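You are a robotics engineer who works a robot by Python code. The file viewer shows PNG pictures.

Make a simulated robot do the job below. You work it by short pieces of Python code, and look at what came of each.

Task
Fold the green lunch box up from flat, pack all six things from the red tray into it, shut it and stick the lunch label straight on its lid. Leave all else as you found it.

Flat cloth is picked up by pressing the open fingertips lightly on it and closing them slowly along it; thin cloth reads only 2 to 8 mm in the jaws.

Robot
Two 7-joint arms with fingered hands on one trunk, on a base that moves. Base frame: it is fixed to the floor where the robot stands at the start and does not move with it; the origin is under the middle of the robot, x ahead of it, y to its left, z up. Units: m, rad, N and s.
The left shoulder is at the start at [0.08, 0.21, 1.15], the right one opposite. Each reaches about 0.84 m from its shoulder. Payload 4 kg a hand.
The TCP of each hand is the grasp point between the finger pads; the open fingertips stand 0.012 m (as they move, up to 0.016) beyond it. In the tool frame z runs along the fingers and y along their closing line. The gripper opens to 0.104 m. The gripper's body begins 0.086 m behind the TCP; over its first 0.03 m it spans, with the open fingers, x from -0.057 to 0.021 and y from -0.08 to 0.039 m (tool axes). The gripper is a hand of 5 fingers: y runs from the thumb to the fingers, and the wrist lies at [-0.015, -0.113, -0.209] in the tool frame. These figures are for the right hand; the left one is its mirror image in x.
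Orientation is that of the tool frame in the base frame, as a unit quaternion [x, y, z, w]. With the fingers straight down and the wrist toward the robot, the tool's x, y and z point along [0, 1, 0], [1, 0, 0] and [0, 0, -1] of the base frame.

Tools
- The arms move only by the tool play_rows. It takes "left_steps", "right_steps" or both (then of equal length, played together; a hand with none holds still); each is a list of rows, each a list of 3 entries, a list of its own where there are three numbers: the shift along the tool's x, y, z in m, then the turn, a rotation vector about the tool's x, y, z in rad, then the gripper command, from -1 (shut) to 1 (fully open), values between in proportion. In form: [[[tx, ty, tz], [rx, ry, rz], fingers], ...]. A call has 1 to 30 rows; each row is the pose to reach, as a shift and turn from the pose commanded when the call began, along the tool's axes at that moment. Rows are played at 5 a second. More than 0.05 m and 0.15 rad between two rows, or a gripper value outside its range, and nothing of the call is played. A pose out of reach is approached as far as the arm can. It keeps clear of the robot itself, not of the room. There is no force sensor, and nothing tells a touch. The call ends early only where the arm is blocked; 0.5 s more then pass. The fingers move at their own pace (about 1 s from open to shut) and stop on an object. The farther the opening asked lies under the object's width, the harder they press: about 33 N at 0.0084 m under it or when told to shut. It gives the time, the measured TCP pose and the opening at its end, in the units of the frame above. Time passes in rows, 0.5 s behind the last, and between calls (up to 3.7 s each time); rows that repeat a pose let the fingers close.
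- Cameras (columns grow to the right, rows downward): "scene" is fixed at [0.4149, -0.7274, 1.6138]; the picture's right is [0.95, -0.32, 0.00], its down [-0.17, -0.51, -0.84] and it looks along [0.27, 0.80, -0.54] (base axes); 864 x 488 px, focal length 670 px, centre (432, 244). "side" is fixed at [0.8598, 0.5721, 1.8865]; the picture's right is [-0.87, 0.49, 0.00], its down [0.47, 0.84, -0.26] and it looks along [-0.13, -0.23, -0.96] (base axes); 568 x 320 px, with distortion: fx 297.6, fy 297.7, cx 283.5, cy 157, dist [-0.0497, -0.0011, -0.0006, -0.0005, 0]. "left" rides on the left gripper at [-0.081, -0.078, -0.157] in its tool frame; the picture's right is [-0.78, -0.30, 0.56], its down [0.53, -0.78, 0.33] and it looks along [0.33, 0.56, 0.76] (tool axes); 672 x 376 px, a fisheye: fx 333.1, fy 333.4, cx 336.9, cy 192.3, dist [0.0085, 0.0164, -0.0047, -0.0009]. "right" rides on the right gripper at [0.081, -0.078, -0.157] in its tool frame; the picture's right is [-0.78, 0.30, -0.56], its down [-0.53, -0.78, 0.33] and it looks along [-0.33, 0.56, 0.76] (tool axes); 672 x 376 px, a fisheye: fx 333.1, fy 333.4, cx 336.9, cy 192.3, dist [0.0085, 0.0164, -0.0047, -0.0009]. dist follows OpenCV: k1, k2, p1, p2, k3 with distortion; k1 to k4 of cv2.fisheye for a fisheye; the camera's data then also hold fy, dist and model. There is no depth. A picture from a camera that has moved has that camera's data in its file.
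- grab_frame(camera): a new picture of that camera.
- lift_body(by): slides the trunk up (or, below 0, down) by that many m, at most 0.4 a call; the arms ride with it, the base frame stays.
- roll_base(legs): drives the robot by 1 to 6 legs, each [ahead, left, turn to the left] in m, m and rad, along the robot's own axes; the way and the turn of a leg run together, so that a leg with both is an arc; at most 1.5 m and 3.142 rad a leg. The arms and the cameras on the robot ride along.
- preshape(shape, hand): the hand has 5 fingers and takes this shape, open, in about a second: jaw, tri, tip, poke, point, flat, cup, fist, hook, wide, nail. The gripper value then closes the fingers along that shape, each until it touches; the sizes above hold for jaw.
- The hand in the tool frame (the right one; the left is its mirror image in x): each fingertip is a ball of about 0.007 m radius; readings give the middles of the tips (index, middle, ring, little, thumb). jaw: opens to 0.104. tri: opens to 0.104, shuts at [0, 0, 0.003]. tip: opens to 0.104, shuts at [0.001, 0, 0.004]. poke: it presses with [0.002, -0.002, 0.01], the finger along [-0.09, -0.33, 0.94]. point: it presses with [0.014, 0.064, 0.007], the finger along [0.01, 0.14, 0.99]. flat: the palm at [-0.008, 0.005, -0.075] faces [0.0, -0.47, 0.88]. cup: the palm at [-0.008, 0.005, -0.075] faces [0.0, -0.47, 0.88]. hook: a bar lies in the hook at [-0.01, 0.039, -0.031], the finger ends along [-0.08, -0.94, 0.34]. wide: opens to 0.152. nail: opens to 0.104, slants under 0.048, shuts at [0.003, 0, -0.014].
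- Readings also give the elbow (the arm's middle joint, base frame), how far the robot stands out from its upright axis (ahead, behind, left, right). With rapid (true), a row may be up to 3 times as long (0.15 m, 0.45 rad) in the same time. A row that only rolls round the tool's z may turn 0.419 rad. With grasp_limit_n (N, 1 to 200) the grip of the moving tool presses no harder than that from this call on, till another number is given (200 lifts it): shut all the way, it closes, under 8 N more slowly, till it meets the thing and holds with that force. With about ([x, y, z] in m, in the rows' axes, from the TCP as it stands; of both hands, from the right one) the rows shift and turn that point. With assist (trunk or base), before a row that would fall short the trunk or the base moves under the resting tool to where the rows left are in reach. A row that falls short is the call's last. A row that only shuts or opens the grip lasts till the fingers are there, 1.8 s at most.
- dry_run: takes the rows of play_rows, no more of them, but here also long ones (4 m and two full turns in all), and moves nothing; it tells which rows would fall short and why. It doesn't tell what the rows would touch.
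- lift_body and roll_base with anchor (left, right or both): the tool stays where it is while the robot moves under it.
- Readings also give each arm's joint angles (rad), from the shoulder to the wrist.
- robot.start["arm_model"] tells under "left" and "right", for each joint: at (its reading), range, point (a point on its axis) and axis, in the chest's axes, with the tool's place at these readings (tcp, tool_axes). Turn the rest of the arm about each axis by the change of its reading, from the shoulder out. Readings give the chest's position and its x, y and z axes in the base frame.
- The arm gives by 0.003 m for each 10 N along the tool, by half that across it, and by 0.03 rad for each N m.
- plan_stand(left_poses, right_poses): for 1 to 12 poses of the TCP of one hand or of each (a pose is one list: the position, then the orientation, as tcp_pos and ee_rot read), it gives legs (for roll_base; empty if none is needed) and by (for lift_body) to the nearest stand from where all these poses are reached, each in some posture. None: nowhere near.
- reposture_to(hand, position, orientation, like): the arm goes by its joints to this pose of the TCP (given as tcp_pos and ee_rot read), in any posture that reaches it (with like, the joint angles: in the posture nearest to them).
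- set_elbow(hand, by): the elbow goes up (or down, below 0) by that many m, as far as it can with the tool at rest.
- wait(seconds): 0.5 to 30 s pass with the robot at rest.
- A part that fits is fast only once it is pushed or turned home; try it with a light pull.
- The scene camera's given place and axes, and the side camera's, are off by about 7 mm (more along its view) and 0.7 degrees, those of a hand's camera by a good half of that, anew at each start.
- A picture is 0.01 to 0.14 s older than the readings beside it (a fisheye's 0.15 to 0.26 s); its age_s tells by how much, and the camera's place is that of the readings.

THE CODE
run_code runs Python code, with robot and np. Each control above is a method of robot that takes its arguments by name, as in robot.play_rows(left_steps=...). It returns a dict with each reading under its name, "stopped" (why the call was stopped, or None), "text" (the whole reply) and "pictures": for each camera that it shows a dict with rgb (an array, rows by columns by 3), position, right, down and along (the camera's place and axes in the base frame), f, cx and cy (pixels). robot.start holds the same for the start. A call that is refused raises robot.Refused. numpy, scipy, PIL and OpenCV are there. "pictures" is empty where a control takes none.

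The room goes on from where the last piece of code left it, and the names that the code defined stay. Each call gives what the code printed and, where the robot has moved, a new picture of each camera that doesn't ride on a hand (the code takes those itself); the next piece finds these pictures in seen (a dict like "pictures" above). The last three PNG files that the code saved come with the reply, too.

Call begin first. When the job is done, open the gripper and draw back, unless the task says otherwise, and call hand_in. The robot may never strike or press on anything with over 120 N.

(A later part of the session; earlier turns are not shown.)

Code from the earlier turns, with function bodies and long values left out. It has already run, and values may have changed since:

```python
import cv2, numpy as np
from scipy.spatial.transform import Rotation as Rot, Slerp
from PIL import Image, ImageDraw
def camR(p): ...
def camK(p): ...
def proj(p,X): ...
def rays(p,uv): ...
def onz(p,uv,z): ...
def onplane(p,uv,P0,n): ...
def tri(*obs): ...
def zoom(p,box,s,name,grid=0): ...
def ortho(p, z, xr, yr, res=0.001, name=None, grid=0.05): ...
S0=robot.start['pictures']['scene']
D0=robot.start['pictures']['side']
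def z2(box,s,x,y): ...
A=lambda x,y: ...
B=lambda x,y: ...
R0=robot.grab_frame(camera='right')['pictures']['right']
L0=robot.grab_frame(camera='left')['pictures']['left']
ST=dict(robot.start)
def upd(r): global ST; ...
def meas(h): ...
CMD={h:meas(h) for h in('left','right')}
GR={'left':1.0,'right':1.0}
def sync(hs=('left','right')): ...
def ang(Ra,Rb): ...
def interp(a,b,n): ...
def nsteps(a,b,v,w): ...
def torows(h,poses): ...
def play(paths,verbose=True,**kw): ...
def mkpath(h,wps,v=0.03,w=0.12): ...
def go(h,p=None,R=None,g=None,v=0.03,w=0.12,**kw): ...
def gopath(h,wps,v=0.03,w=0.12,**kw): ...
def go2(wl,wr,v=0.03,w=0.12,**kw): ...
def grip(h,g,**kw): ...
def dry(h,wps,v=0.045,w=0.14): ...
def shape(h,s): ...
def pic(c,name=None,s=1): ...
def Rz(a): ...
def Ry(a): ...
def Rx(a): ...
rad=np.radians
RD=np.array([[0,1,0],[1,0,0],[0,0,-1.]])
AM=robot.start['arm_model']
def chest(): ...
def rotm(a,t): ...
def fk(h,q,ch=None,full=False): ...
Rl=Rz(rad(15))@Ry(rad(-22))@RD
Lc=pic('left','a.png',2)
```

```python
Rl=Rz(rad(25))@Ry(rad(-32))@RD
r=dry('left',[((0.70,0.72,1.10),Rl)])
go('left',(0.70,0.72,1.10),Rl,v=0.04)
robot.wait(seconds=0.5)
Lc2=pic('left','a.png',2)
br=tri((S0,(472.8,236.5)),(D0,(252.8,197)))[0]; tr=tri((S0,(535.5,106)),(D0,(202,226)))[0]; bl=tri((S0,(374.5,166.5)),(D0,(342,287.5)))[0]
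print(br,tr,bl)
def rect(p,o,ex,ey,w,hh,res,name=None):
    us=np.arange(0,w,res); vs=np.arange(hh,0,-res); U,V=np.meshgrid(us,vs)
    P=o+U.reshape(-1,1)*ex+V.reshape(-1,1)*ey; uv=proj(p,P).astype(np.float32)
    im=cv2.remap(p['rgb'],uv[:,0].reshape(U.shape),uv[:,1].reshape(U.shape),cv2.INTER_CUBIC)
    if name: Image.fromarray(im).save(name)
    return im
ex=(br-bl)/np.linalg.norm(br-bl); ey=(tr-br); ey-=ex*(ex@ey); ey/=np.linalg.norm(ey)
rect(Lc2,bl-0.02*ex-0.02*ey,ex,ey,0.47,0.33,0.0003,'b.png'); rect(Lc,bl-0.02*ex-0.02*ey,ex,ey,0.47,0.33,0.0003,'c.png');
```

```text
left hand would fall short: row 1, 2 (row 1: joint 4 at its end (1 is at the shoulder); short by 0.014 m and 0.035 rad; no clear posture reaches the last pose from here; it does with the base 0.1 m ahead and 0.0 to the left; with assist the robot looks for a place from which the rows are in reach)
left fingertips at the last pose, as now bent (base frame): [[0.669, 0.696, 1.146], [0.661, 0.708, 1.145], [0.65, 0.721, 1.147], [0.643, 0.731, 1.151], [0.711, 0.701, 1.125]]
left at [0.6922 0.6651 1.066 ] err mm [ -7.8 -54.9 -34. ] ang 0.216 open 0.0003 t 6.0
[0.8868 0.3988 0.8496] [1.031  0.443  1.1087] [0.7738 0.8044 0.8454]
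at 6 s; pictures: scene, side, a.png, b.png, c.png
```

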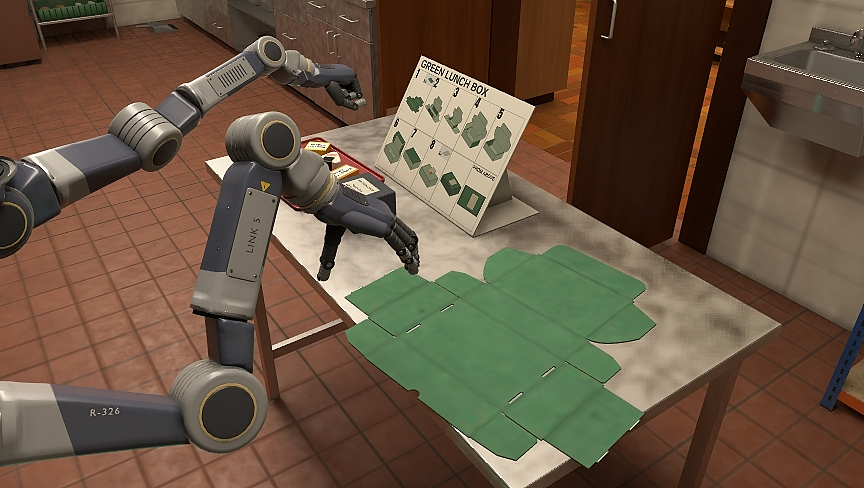

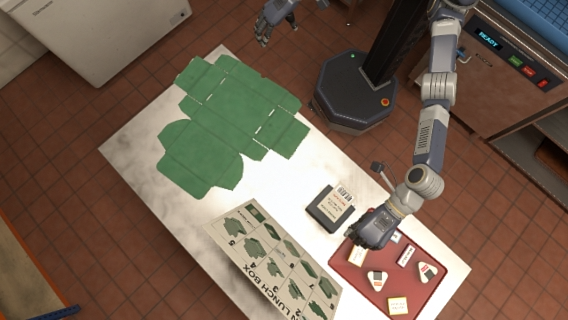

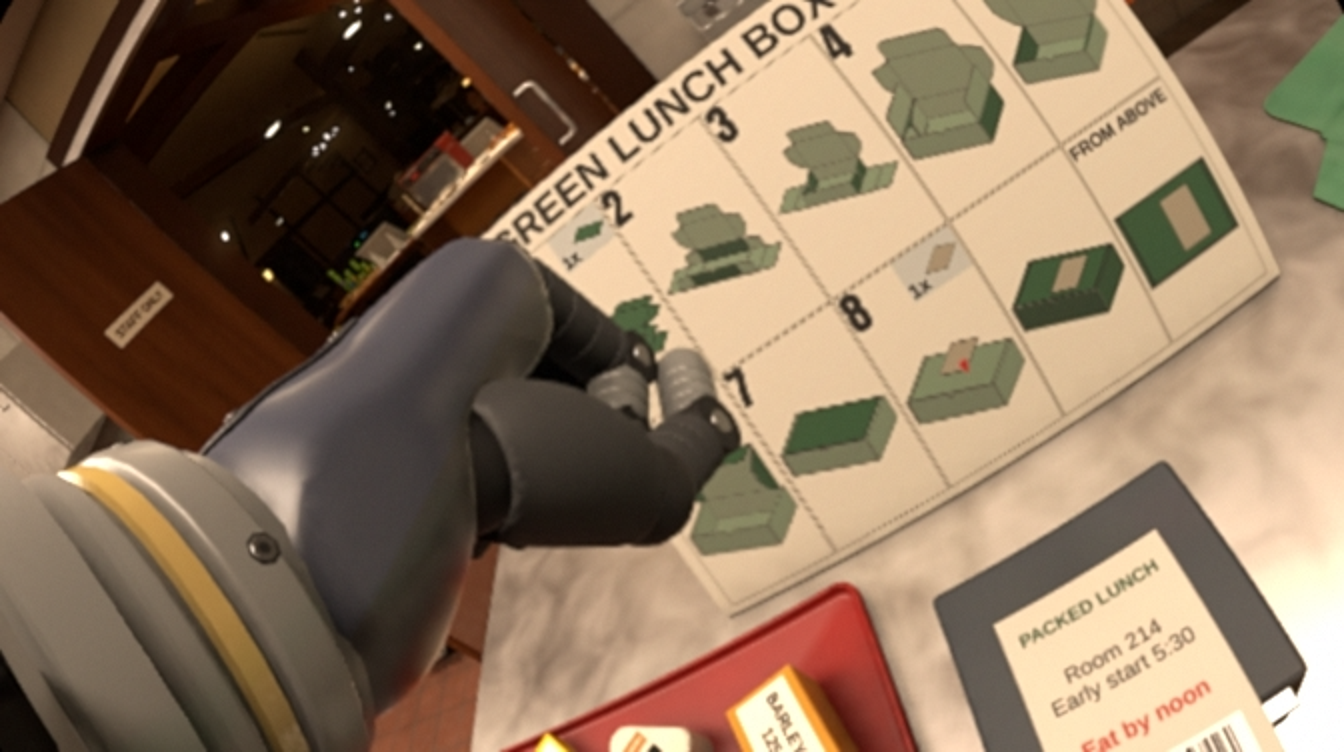

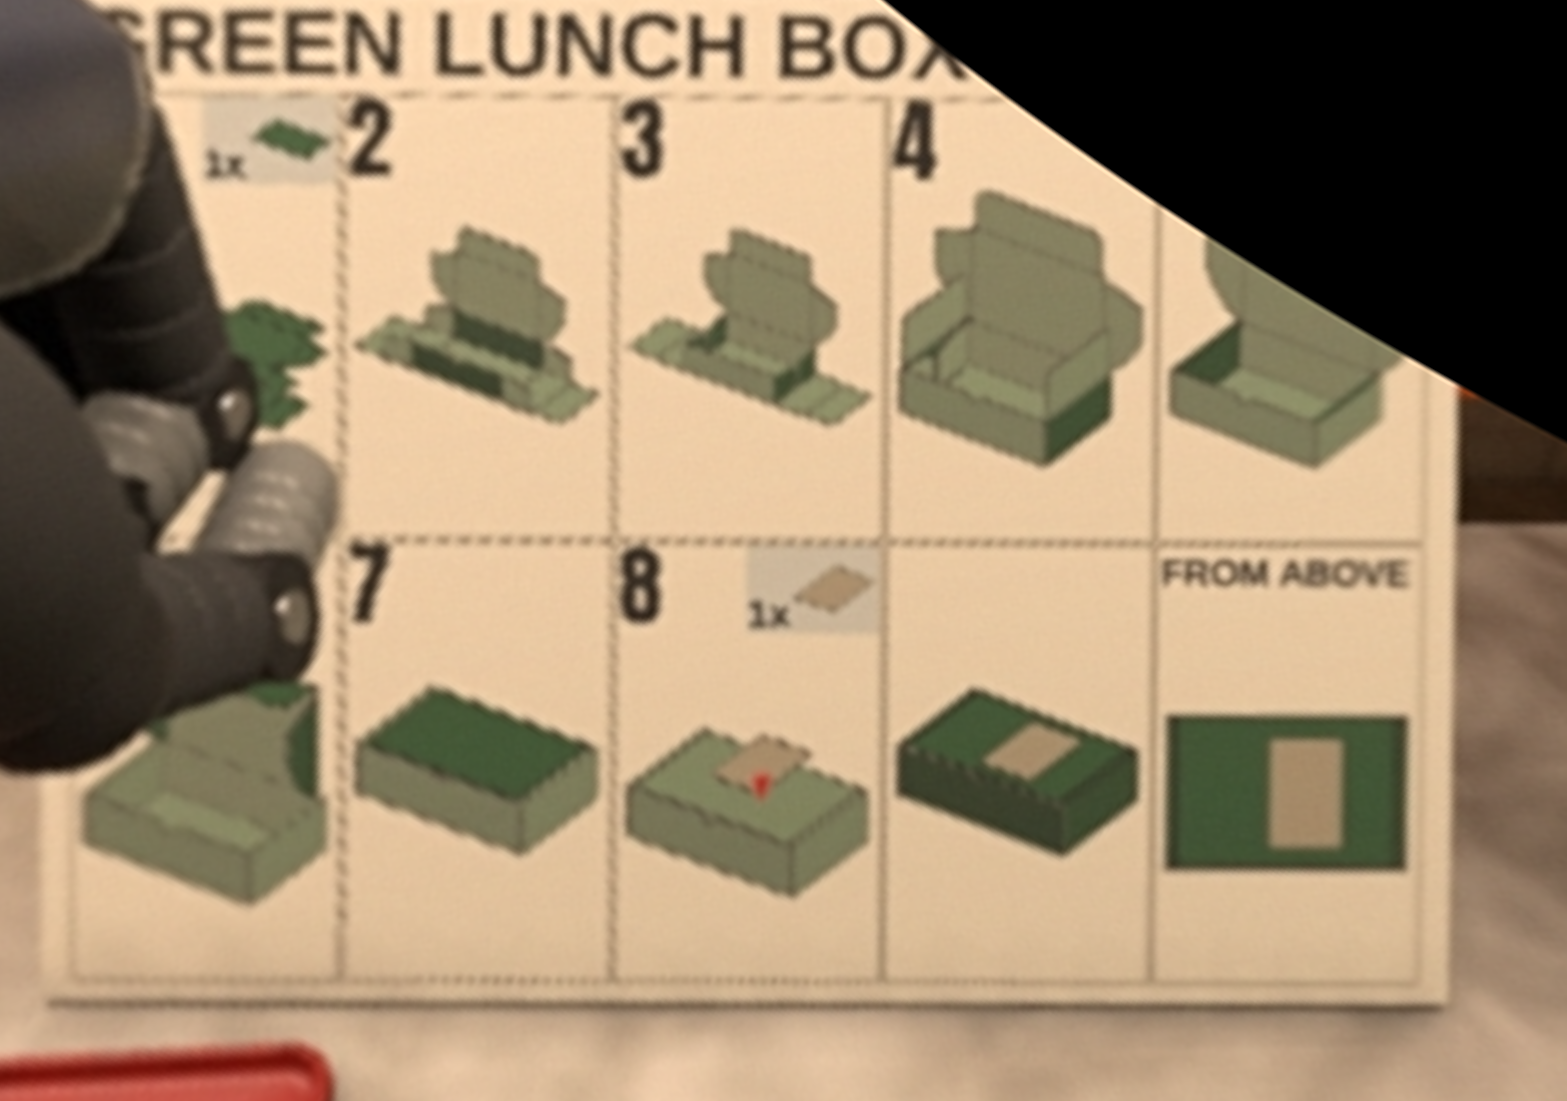

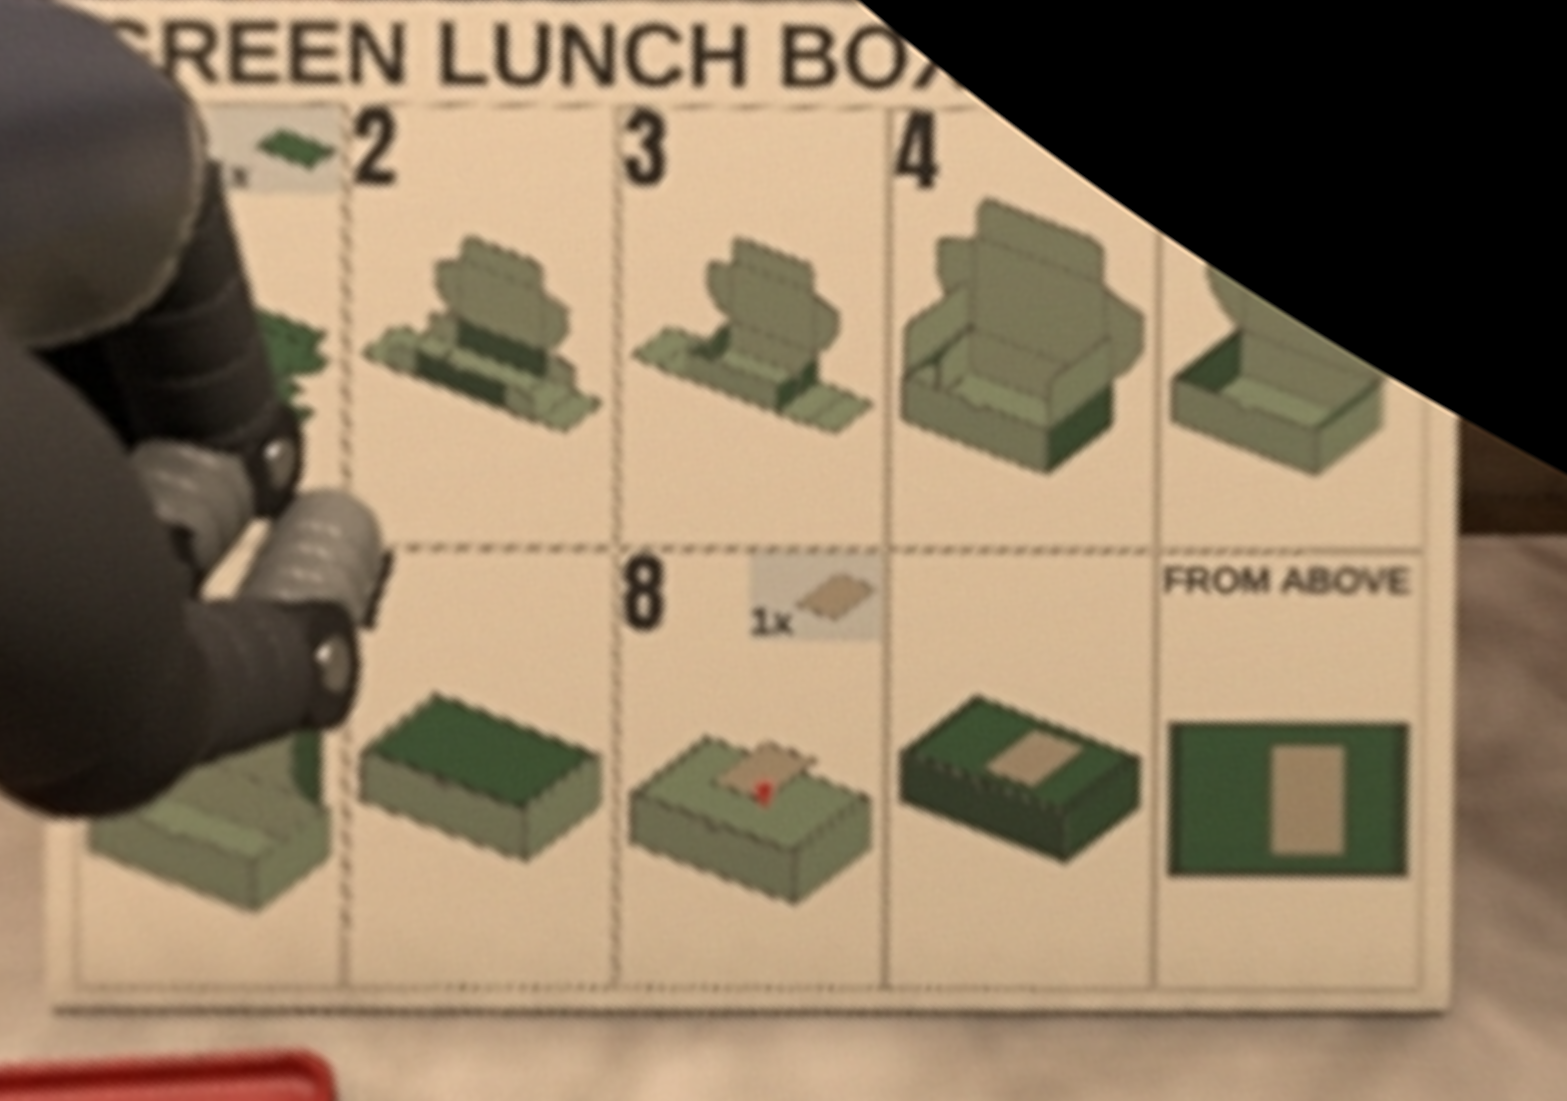

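```python
print(ST['text'])
sync()
r=go('left',(0.55,0.52,1.12),Rz(rad(15))@Ry(rad(-10))@RD,v=0.04)
print(r['text'])
```

```text
time_s: 6.0
left_tcp_pos: [0.6922, 0.6651, 1.066]
left_ee_rot: [0.588, 0.784, 0.161, 0.122]
left_opening: 0.0003
left_shape: fist
left_fingertips: [[-0.0055, -0.0052, -0.0576], [0.0094, -0.0072, -0.058], [0.0251, -0.0104, -0.0626], [0.0368, -0.0102, -0.0668], [-0.0188, 0.0182, -0.0193]]
left_joint angles: [0.768, 1.635, -0.515, 0.106, 1.045, -0.792, -0.623]
left_elbow: [0.29, 0.4264, 1.1542]
left hand out of reach, approached as far as the arm can: row 1 (row 1: joint 4 at its end (1 is at the shoulder); short by 0.014 m and 0.035 rad)
right_tcp_pos: [0.5671, 0.0305, 1.0877]
right_ee_rot: [0.707, 0.707, 0.001, 0.003]
right_opening: 0.1035
right_shape: jaw
right_fingertips: [[0.0062, 0.0576, 0.0034], [-0.0104, 0.0597, 0.0044], [-0.0289, 0.059, -0.0006], [-0.0432, 0.0571, -0.0191], [-0.0003, -0.059, 0.0014]]
right_joint angles: [-0.213, 1.311, -0.464, 1.283, 0.187, -1.944, 0.611]
right_elbow: [0.3624, -0.1574, 1.0552]
left joints allow a turn about the tool's z of: [0.0, 0.0]
trunk travel left (down, up): [-0.525, 0.315]
robot x, y, heading: [-0.0, 0.0027, 0.001]
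stands out: [0.717, 0.272, 0.721, 0.271]
chest position: [-0.0086, 0.0157, 1.1512]
chest axes: [[1.0, 0.0001, 0.0079], [0.0, 0.9999, -0.0133], [-0.0079, 0.0133, 0.9999]]
left at [0.5453 0.518  1.1201] err mm [-4.7 -2.   0.1] ang 0.015 open 0.0003 t 8.8
time_s: 8.8
left_tcp_pos: [0.5453, 0.518, 1.1201]
left_ee_rot: [0.602, 0.794, 0.074, 0.053]
left_opening: 0.0003
left_shape: fist
left_fingertips: [[-0.0055, -0.0052, -0.0576], [0.0094, -0.0072, -0.058], [0.0251, -0.0104, -0.0626], [0.0368, -0.0102, -0.0668], [-0.0188, 0.0182, -0.0193]]
left_joint angles: [1.108, 1.421, -0.696, 1.319, 0.916, -1.534, 0.138]
left_elbow: [0.1986, 0.4788, 1.092]
right_tcp_pos: [0.5672, 0.0307, 1.0874]
right_ee_rot: [0.707, 0.707, 0.002, 0.002]
right_opening: 0.1035
right_shape: jaw
right_fingertips: [[0.0062, 0.0576, 0.0034], [-0.0104, 0.0597, 0.0044], [-0.0289, 0.059, -0.0006], [-0.0432, 0.0571, -0.0191], [-0.0003, -0.059, 0.0014]]
right_joint angles: [-0.215, 1.307, -0.466, 1.281, 0.187, -1.939, 0.613]
right_elbow: [0.3614, -0.1576, 1.0584]
left joints allow a turn about the tool's z of: [1.222, -1.571]
trunk travel left (down, up): [-0.525, 0.315]
robot x, y, heading: [-0.0, 0.0028, 0.001]
stands out: [0.641, 0.272, 0.579, 0.272]
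chest position: [-0.0101, 0.0158, 1.1529]
chest axes: [[1.0, 0.0003, 0.0084], [-0.0001, 0.9999, -0.0129], [-0.0084, 0.0129, 0.9999]]
at 9 s; pictures: scene, side
```

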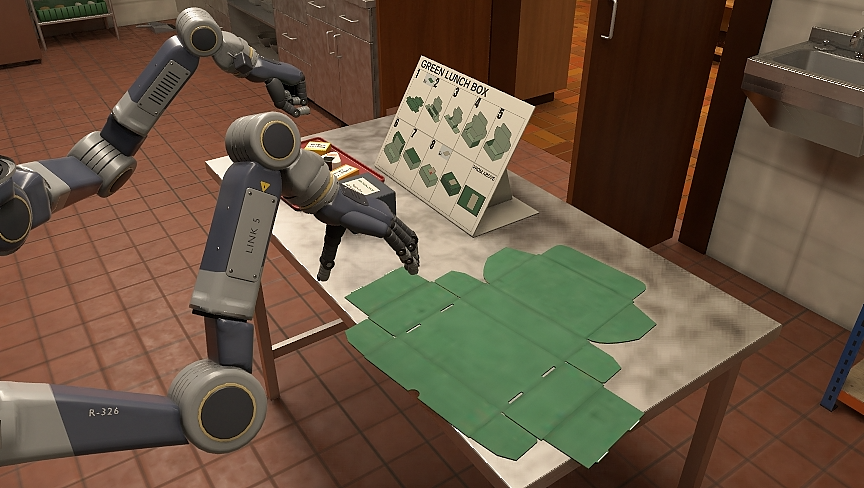

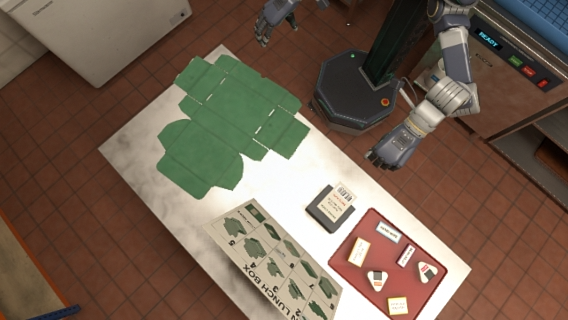

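```python
def play(paths,verbose=True,**kw):
    n=len(next(iter(paths.values()))); r=None
    for i in range(0,n,30):
        args={h+'_steps':torows(h,P[i:i+30]) for h,P in paths.items()}
        r=upd(robot.play_rows(**args,**kw))
        for h,P in paths.items():
            p,R,g=P[min(i+29,n-1)]; CMD[h]=(np.array(p,float),R); GR[h]=g
        odd=[l for l in r['text'].split('\n') if ('reach' in l or 'short' in l or 'block' in l or 'stopp' in l or 'trunk rose' in l)]
        if r['stopped'] or odd:
            print('!!! STOPPED:',r['stopped'],odd); sync(list(paths)); raise RuntimeError('move ended early')
    if verbose:
        for h,P in paths.items():
            m=meas(h); print(h,'at',m[0],'err mm',np.round((m[0]-P[-1][0])*1000,1),'ang',round(ang(m[1],P[-1][1]),3),'open',ST[h+'_opening'],'t',ST['time_s'])
    return r
def wait(s=0.5): return upd(robot.wait(seconds=s))
wait(1); print(meas('left')[0],CMD['left'][0])
ims=[]; TIPS={}
for s in ['poke','point','flat','hook','tip','nail','tri','jaw']:
    shape('right',s); wait(0.5); TIPS[s]=ST['right_fingertips']
    p=pic('scene'); a=Image.fromarray(p['rgb']).crop((270,140,470,300)).resize((500,400),Image.BICUBIC)
    ImageDraw.Draw(a).text((5,5),s,fill='yellow'); ims.append(a)
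    if s in('tip','nail','tri','jaw','poke','point','hook'):
        grip('right',-1,verbose=False); wait(0.5); print('  shut',ST['right_fingertips']); TIPS[s+'_shut']=ST['right_fingertips']
        p=pic('scene'); a=Image.fromarray(p['rgb']).crop((270,140,470,300)).resize((500,400),Image.BICUBIC)
        ImageDraw.Draw(a).text((5,5),s+' shut',fill='yellow'); ims.append(a)
        grip('right',1,verbose=False)
def sheet(ims,cols,name):
    w,hh=ims[0].size; rows=(len(ims)+cols-1)//cols; S=Image.new('RGB',(w*cols,hh*rows))
    for i,a in enumerate(ims): S.paste(a,((i%cols)*w,(i//cols)*hh))
    S.save(name)
sheet(ims[:9],3,'a.png'); sheet(ims[9:],3,'b.png')
```

```text
[0.5456 0.5182 1.12  ] [0.55 0.52 1.12]
right poke [[0.0021, 0.0035, 0.0029], [-0.0087, -0.0027, -0.0417], [-0.0238, -0.0067, -0.0491], [-0.0378, -0.009, -0.0567], [0.0111, 0.0001, -0.039]] 0.0001
  shut [[0.0027, 0.0017, 0.0031], [-0.0091, -0.0044, -0.0473], [-0.0247, -0.0069, -0.0549], [-0.0377, -0.0094, -0.0627], [0.0057, -0.0026, -0.0412]]
right point [[0.0144, 0.0634, -0.0006], [-0.0096, -0.0077, -0.053], [-0.024, -0.0104, -0.0572], [-0.036, -0.0106, -0.0626], [0.0181, 0.0321, -0.0279]] 0.0001
  shut [[0.0134, 0.0631, 0.0002], [-0.0102, -0.0072, -0.0577], [-0.0253, -0.009, -0.0621], [-0.0368, -0.0097, -0.0661], [0.0184, 0.0307, -0.027]]
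right flat [[0.0117, 0.0933, -0.0208], [-0.0109, 0.0991, -0.013], [-0.0317, 0.089, -0.0158], [-0.0558, 0.069, -0.0283], [0.0414, 0.0575, -0.0474]] 0.096
right hook [[0.0081, 0.0338, -0.0167], [-0.0096, 0.0384, -0.0107], [-0.0288, 0.0336, -0.0147], [-0.0473, 0.0248, -0.0282], [0.048, 0.0494, -0.0419]] 0.04
  shut [[0.0076, 0.0019, -0.0588], [-0.0096, 0.0032, -0.0567], [-0.0272, -0.0004, -0.0611], [-0.0442, -0.0015, -0.063], [0.0399, 0.0524, -0.0434]]
right tip [[0.0, 0.0546, 0.0038], [-0.009, -0.0017, -0.0429], [-0.0251, -0.0061, -0.0508], [-0.037, -0.007, -0.0568], [0.0046, -0.0555, 0.0023]] 0.096
  shut [[0.0032, 0.0001, 0.003], [-0.009, -0.0029, -0.0509], [-0.0251, -0.0067, -0.0586], [-0.0356, -0.0088, -0.0655], [-0.0039, -0.0051, 0.0023]]
right nail [[-0.0004, 0.0574, 0.002], [-0.0086, -0.0042, -0.0472], [-0.0247, -0.0071, -0.0544], [-0.0367, -0.0077, -0.0618], [-0.0001, -0.0597, 0.001]] 0.0975
  shut [[0.005, 0.003, -0.0141], [-0.0091, -0.0034, -0.05], [-0.026, -0.008, -0.0582], [-0.0365, -0.0081, -0.0636], [0.0025, -0.0065, -0.0154]]
right tri [[0.0074, 0.0538, 0.0044], [-0.0088, 0.0525, 0.0039], [-0.0244, -0.0065, -0.0549], [-0.0358, -0.0084, -0.061], [0.0008, -0.0595, 0.0021]] 0.0942
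  shut [[0.0087, 0.0354, 0.0081], [-0.0106, -0.015, -0.0067], [-0.0245, -0.0061, -0.0586], [-0.0363, -0.008, -0.0664], [0.0039, 0.0233, -0.0106]]
right jaw [[0.0063, 0.0589, 0.003], [-0.011, 0.059, 0.0025], [-0.0268, 0.0513, 0.0019], [-0.0426, 0.0495, -0.0159], [-0.0004, -0.0593, 0.0018]] 0.1005
  shut [[0.0067, 0.0036, 0.0035], [-0.0096, 0.002, 0.0026], [-0.0268, 0.0028, 0.001], [-0.0429, 0.0408, -0.0119], [0.0, -0.0002, 0.0015]]
at 77 s; pictures: scene, side, a.png, b.png
```

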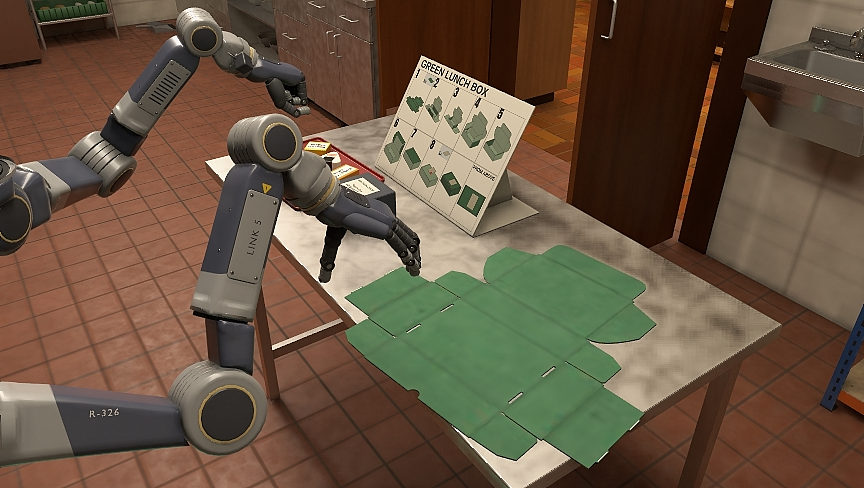

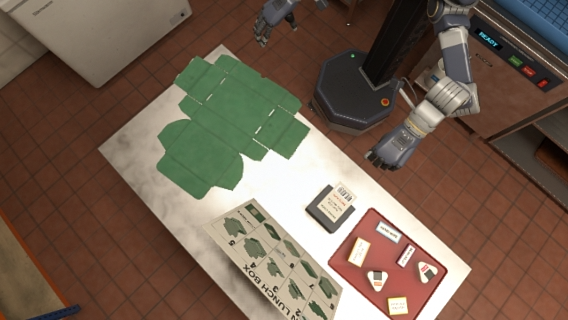

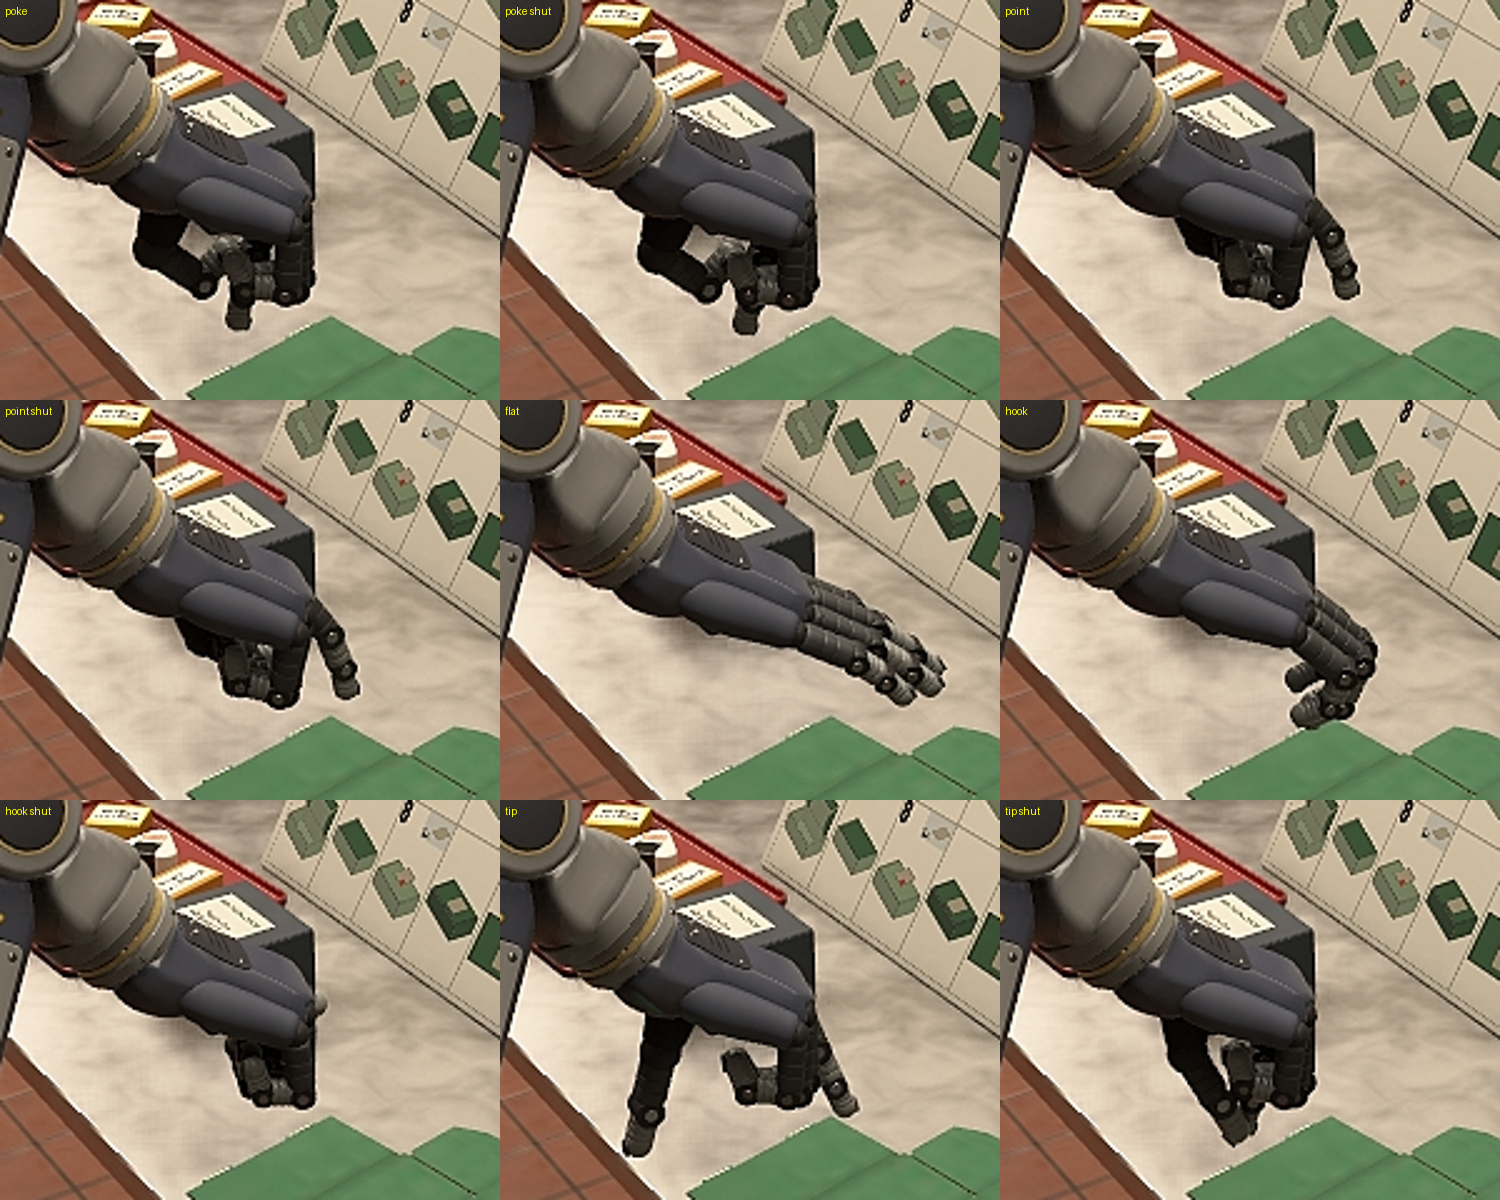

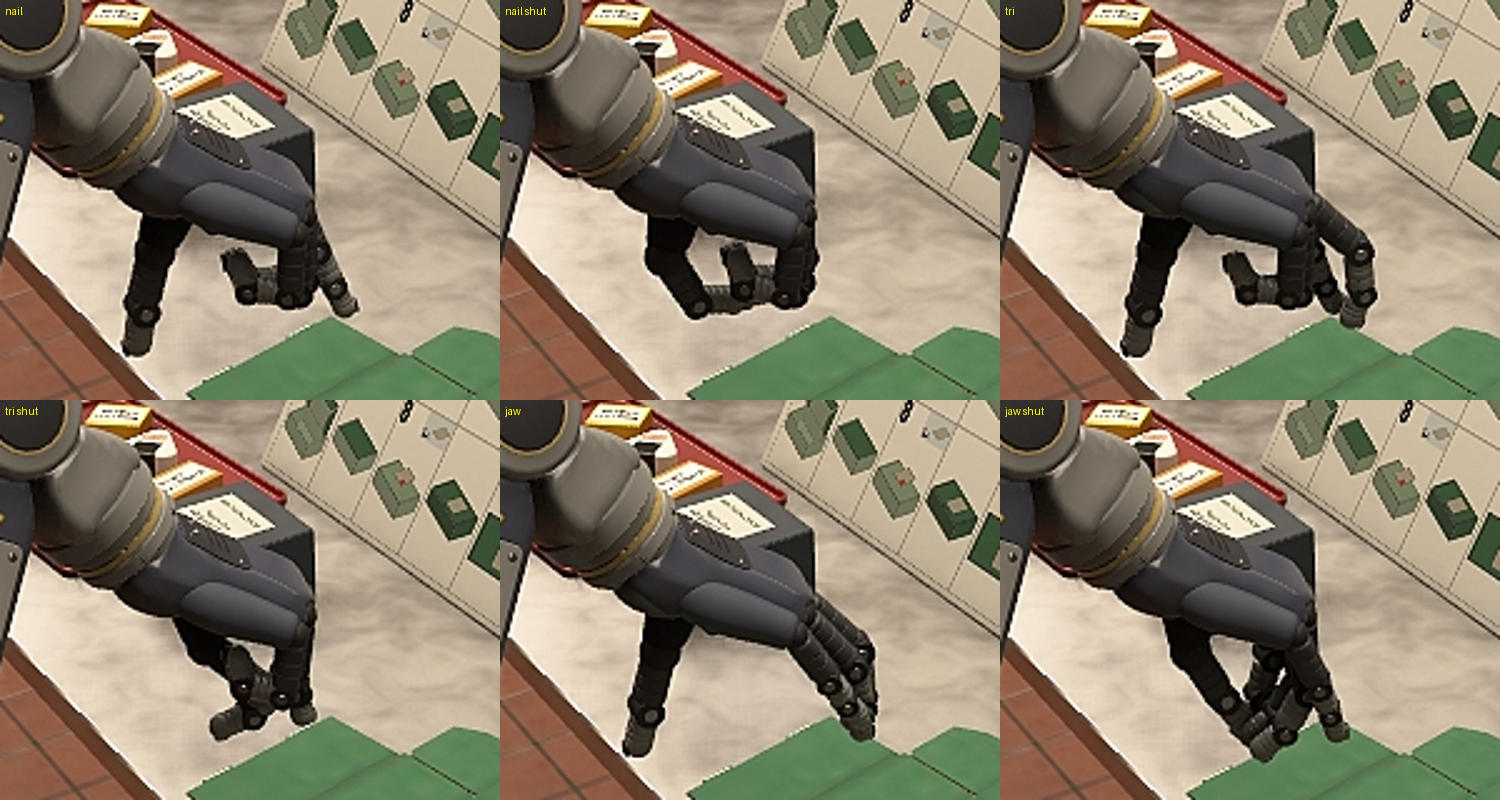

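```python
shape('left','poke'); shape('right','poke')
sync()
go2([((0.46,0.27,1.12),RD)],[((0.46,-0.2,1.12),RD)],v=0.04)
TH=rad(15.9); WO=np.array([0.705,-0.215,0.0]); WR=Rz(TH)
def toW(p): return WR.T@(np.array(p,float)-WO)
def toB(p): return WR@np.array(p,float)+WO
def meas(h): return toW(ST[h+'_tcp_pos']), WR.T@Rot.from_quat(ST[h+'_ee_rot']).as_matrix()
def chest(): return toW(ST['chest position']), WR.T@np.array(ST['chest axes'],float).T
def camW(p):
    q=dict(p); q['position']=toW(p['position'])
    for k in('right','down','along'): q[k]=WR.T@np.array(p[k],float)
    return q
def base(): 
    x,y,t=ST['robot x, y, heading']; return np.r_[toW((x,y,0))[:2],t-TH]
def drive(X,Y,T=0,**kw):
    b=base(); d=Rz(b[2]).T@np.array([X-b[0],Y-b[1],0]); dt=T-b[2]
    legs=[]
    if abs(dt)>0.02:
        legs=[[0,0,float(dt)]]; d=Rz(dt).T@d; legs.append([float(d[0]),float(d[1]),0])
    else: legs=[[float(d[0]),float(d[1]),float(dt)]]
    r=upd(robot.roll_base(legs=legs,**kw)); wait(0.5); sync(); print('base',base(),r['stopped']); return r
def lift(by,**kw):
    r=upd(robot.lift_body(by=by,**kw)); wait(0.5); sync(); print('chest',ST['chest position'],r['stopped']); return r
print(base())
drive(-0.37,0.22,0)
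print(meas('left'),meas('right'))
```

```text
left poke [[-0.0019, 0.0041, 0.0042], [0.0089, -0.0041, -0.0442], [0.0251, -0.007, -0.0526], [0.0401, -0.008, -0.0568], [-0.0112, 0.0006, -0.0383]] 0.0003
right poke [[0.0009, 0.0057, 0.0042], [-0.0094, -0.0035, -0.0454], [-0.0252, -0.0066, -0.0503], [-0.0383, -0.009, -0.0573], [0.0101, 0.0013, -0.0384]] 0.0
left at [0.4586 0.2694 1.1172] err mm [-1.4 -0.6 -2.8] ang 0.005 open 0.0003 t 84.5
right at [ 0.4568 -0.2015  1.1189] err mm [-3.2 -1.5 -1.1] ang 0.007 open 0.0 t 84.5
[-0.6184  0.4025 -0.2765]
base [-0.3657  0.2258 -0.0085] None
(array([0.0975, 0.4831, 1.1175]), array([[ 0.0109,  0.9999,  0.    ],
       [ 0.9999, -0.0109,  0.    ],
       [ 0.    ,  0.    , -1.    ]])) (array([0.0901, 0.0122, 1.116 ]), array([[ 0.0121,  0.9999, -0.0036],
       [ 0.9999, -0.0121,  0.0048],
       [ 0.0048, -0.0036, -1.    ]]))
at 89 s; pictures: scene, side
```

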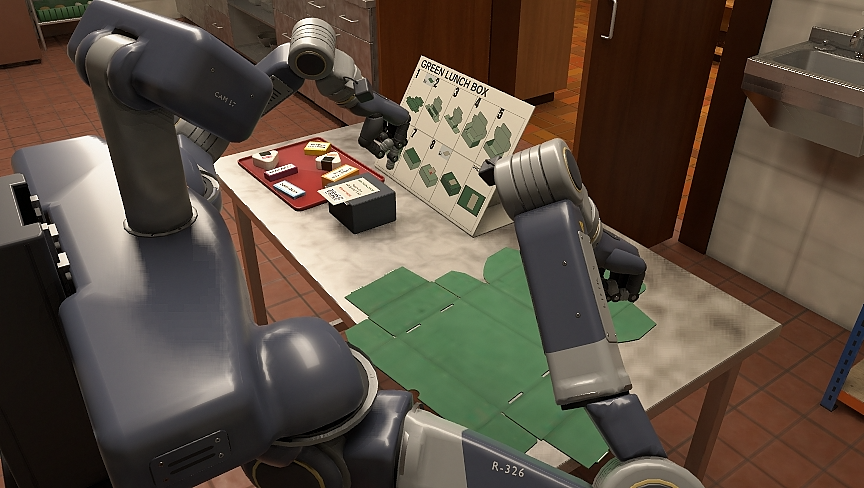

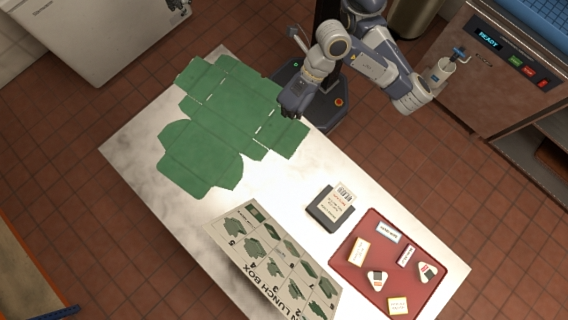

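```python
def rawpic(c):
    r=robot.grab_frame(camera=c); upd({k:v for k,v in r.items() if k!='text'}); p=camW(r['pictures'][c]); p['name']=c; return p
lift(0.08)
CAL={'left':[],'right':[]}
poses=[((0.12,0.47,1.10),0,0,0),((0.20,0.42,1.00),10,-10,0),((0.08,0.42,0.97),20,0,0),((0.15,0.55,1.03),-25,-10,0),((0.22,0.48,1.13),0,15,0),((0.12,0.50,1.0),-10,-15,15)]
for p,yaw,pit,rol in poses:
    pl=np.array(p); pr=np.array([p[0],0.48-p[1],p[2]])
    Rl=Rz(rad(yaw))@Ry(rad(pit))@Rx(rad(rol))@RD; Rr=Rz(rad(-yaw))@Ry(rad(pit))@Rx(rad(-rol))@RD
    try: go2([(pl,Rl)],[(pr,Rr)],v=0.035)
    except RuntimeError as e: print(e)
    wait(1.0)
    for c in CAL: CAL[c].append(rawpic(c))
sheet([Image.fromarray(p['rgb']) for p in CAL['left']],2,'a.png'); sheet([Image.fromarray(p['rgb']) for p in CAL['right']],2,'b.png')
```

```text
chest [0.308, -0.1088, 1.2194] None
left at [0.1183 0.4741 1.0973] err mm [-1.7  4.1 -2.7] ang 0.005 open 0.0003 t 92.6
right at [0.1167 0.0137 1.1021] err mm [-3.3  3.7  2.1] ang 0.002 open 0.0 t 92.6
left at [0.1968 0.4257 1.0015] err mm [-3.2  5.7  1.5] ang 0.003 open 0.0003 t 94.8
right at [0.1961 0.0601 1.0013] err mm [-3.9  0.1  1.3] ang 0.007 open 0.0 t 94.8
left at [0.0757 0.4255 0.9695] err mm [-4.3  5.5 -0.5] ang 0.002 open 0.0003 t 97.1
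right at [0.0757 0.0606 0.9723] err mm [-4.3  0.6  2.3] ang 0.005 open 0.0 t 97.1
left at [0.1493 0.5563 1.0299] err mm [-0.7  6.3 -0.1] ang 0.004 open 0.0003 t 100.2
right at [ 0.1447 -0.0687  1.0328] err mm [-5.3  1.3  2.8] ang 0.007 open 0.0 t 100.2
left at [0.2184 0.4833 1.1303] err mm [-1.6  3.3  0.3] ang 0.005 open 0.0003 t 103.5
right at [0.2179 0.004  1.131 ] err mm [-2.1  4.   1. ] ang 0.005 open 0.0 t 103.5
left at [0.1139 0.5037 0.9994] err mm [-6.1  3.7 -0.6] ang 0.007 open 0.0003 t 106.8
right at [ 0.1169 -0.0199  1.0049] err mm [-3.1  0.1  4.9] ang 0.001 open 0.0 t 106.8
at 108 s; pictures: scene, side, a.png, b.png
```

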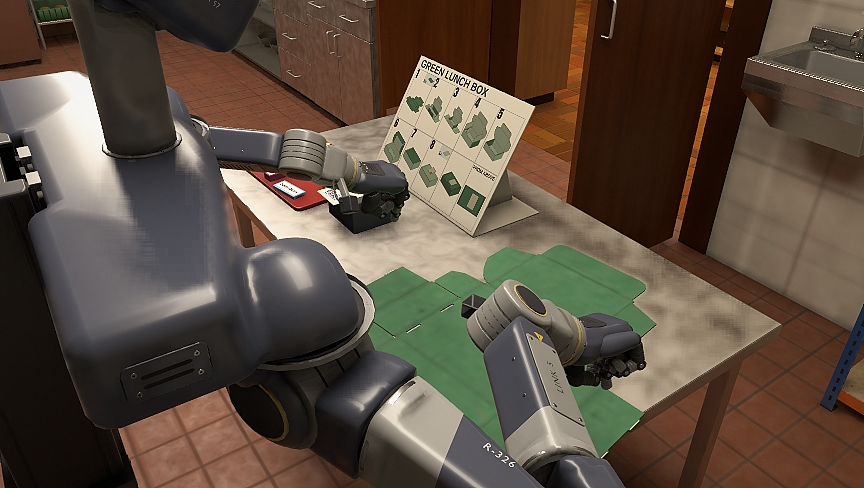

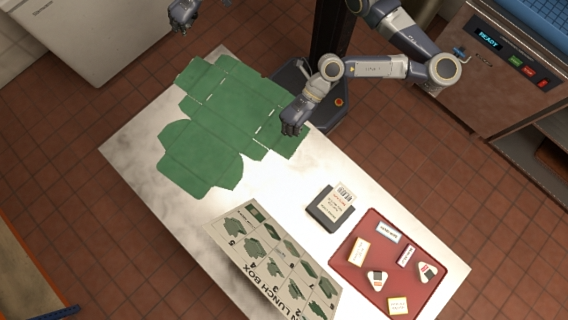

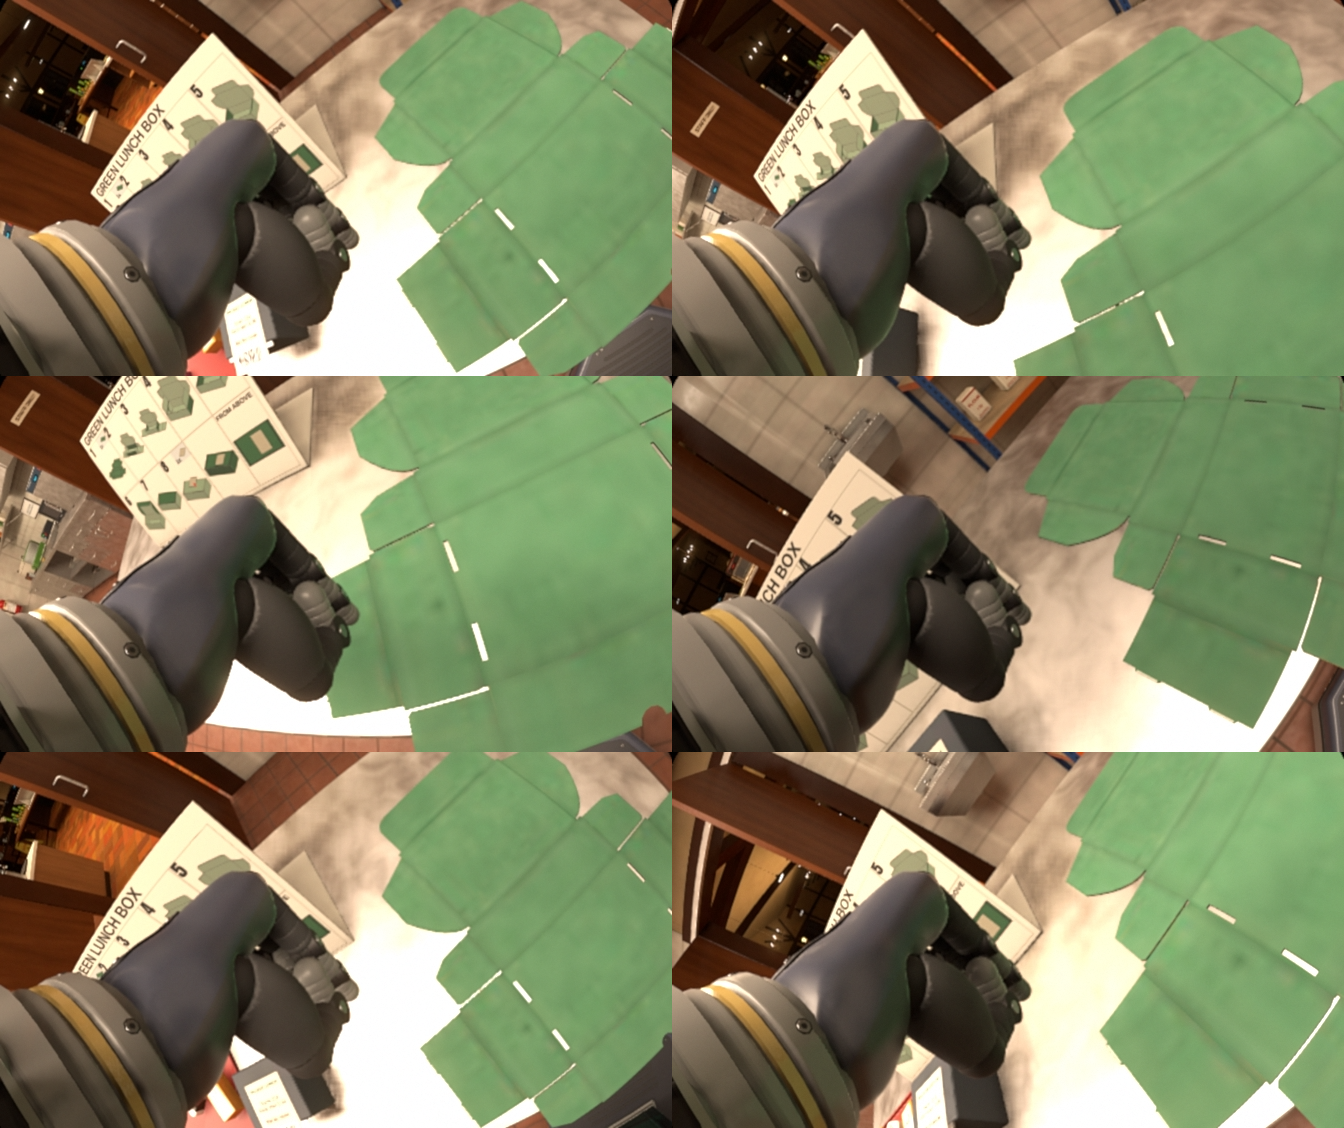

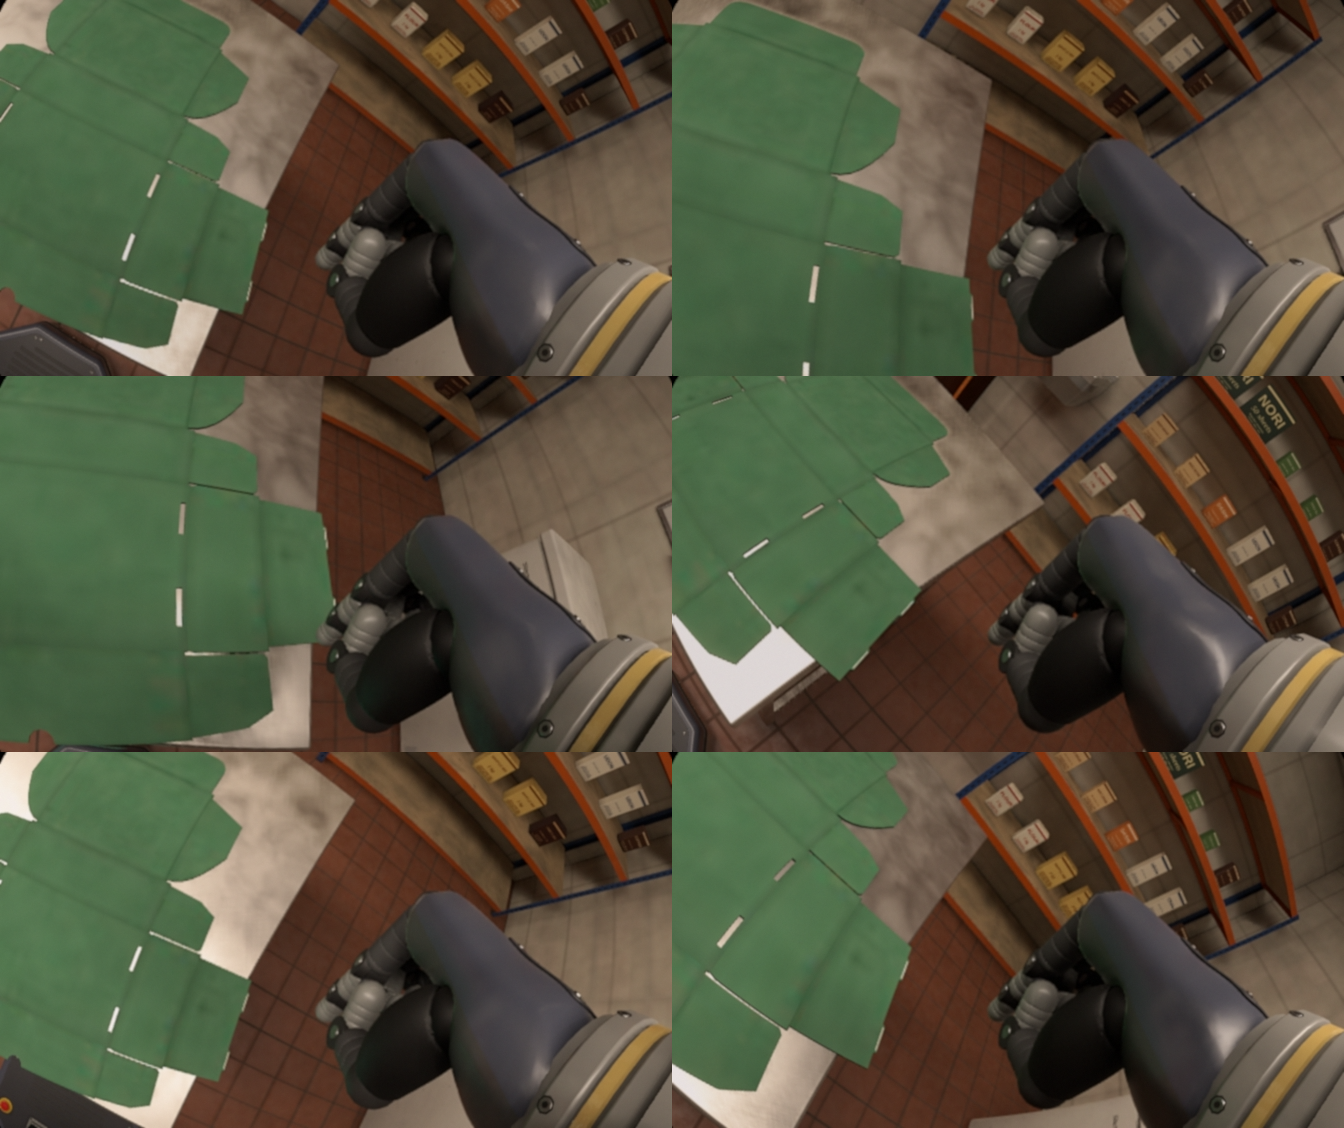

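```python
S0w=camW(S0); S0w['name']='scene'; D0w=camW(D0); D0w['name']='side'; R0w=camW(R0); R0w['name']='right'; L0w=camW(L0); L0w['name']='left'
c=toW((0.7646,0.0624,0.849)); BOX=[c[0],c[1],rad(25.5)-TH]; print(BOX)
ZT=0.849
def boxcam(p,B=None,z0=0):
    B=B or BOX; R=Rz(B[2]); q=dict(p); q['position']=R.T@(p['position']-np.array([B[0],B[1],z0]))
    for k in('right','down','along'): q[k]=R.T@p[k]
    return q
ortho(boxcam(S0w),0.849,(-0.17,0.39),(-0.3,0.3),0.0004,'a.png',0.02);
```

```text
[np.float64(0.13331606931441373), np.float64(0.25045906983488225), np.float64(0.16755160819145565)]
at 108 s; pictures: a.png
```

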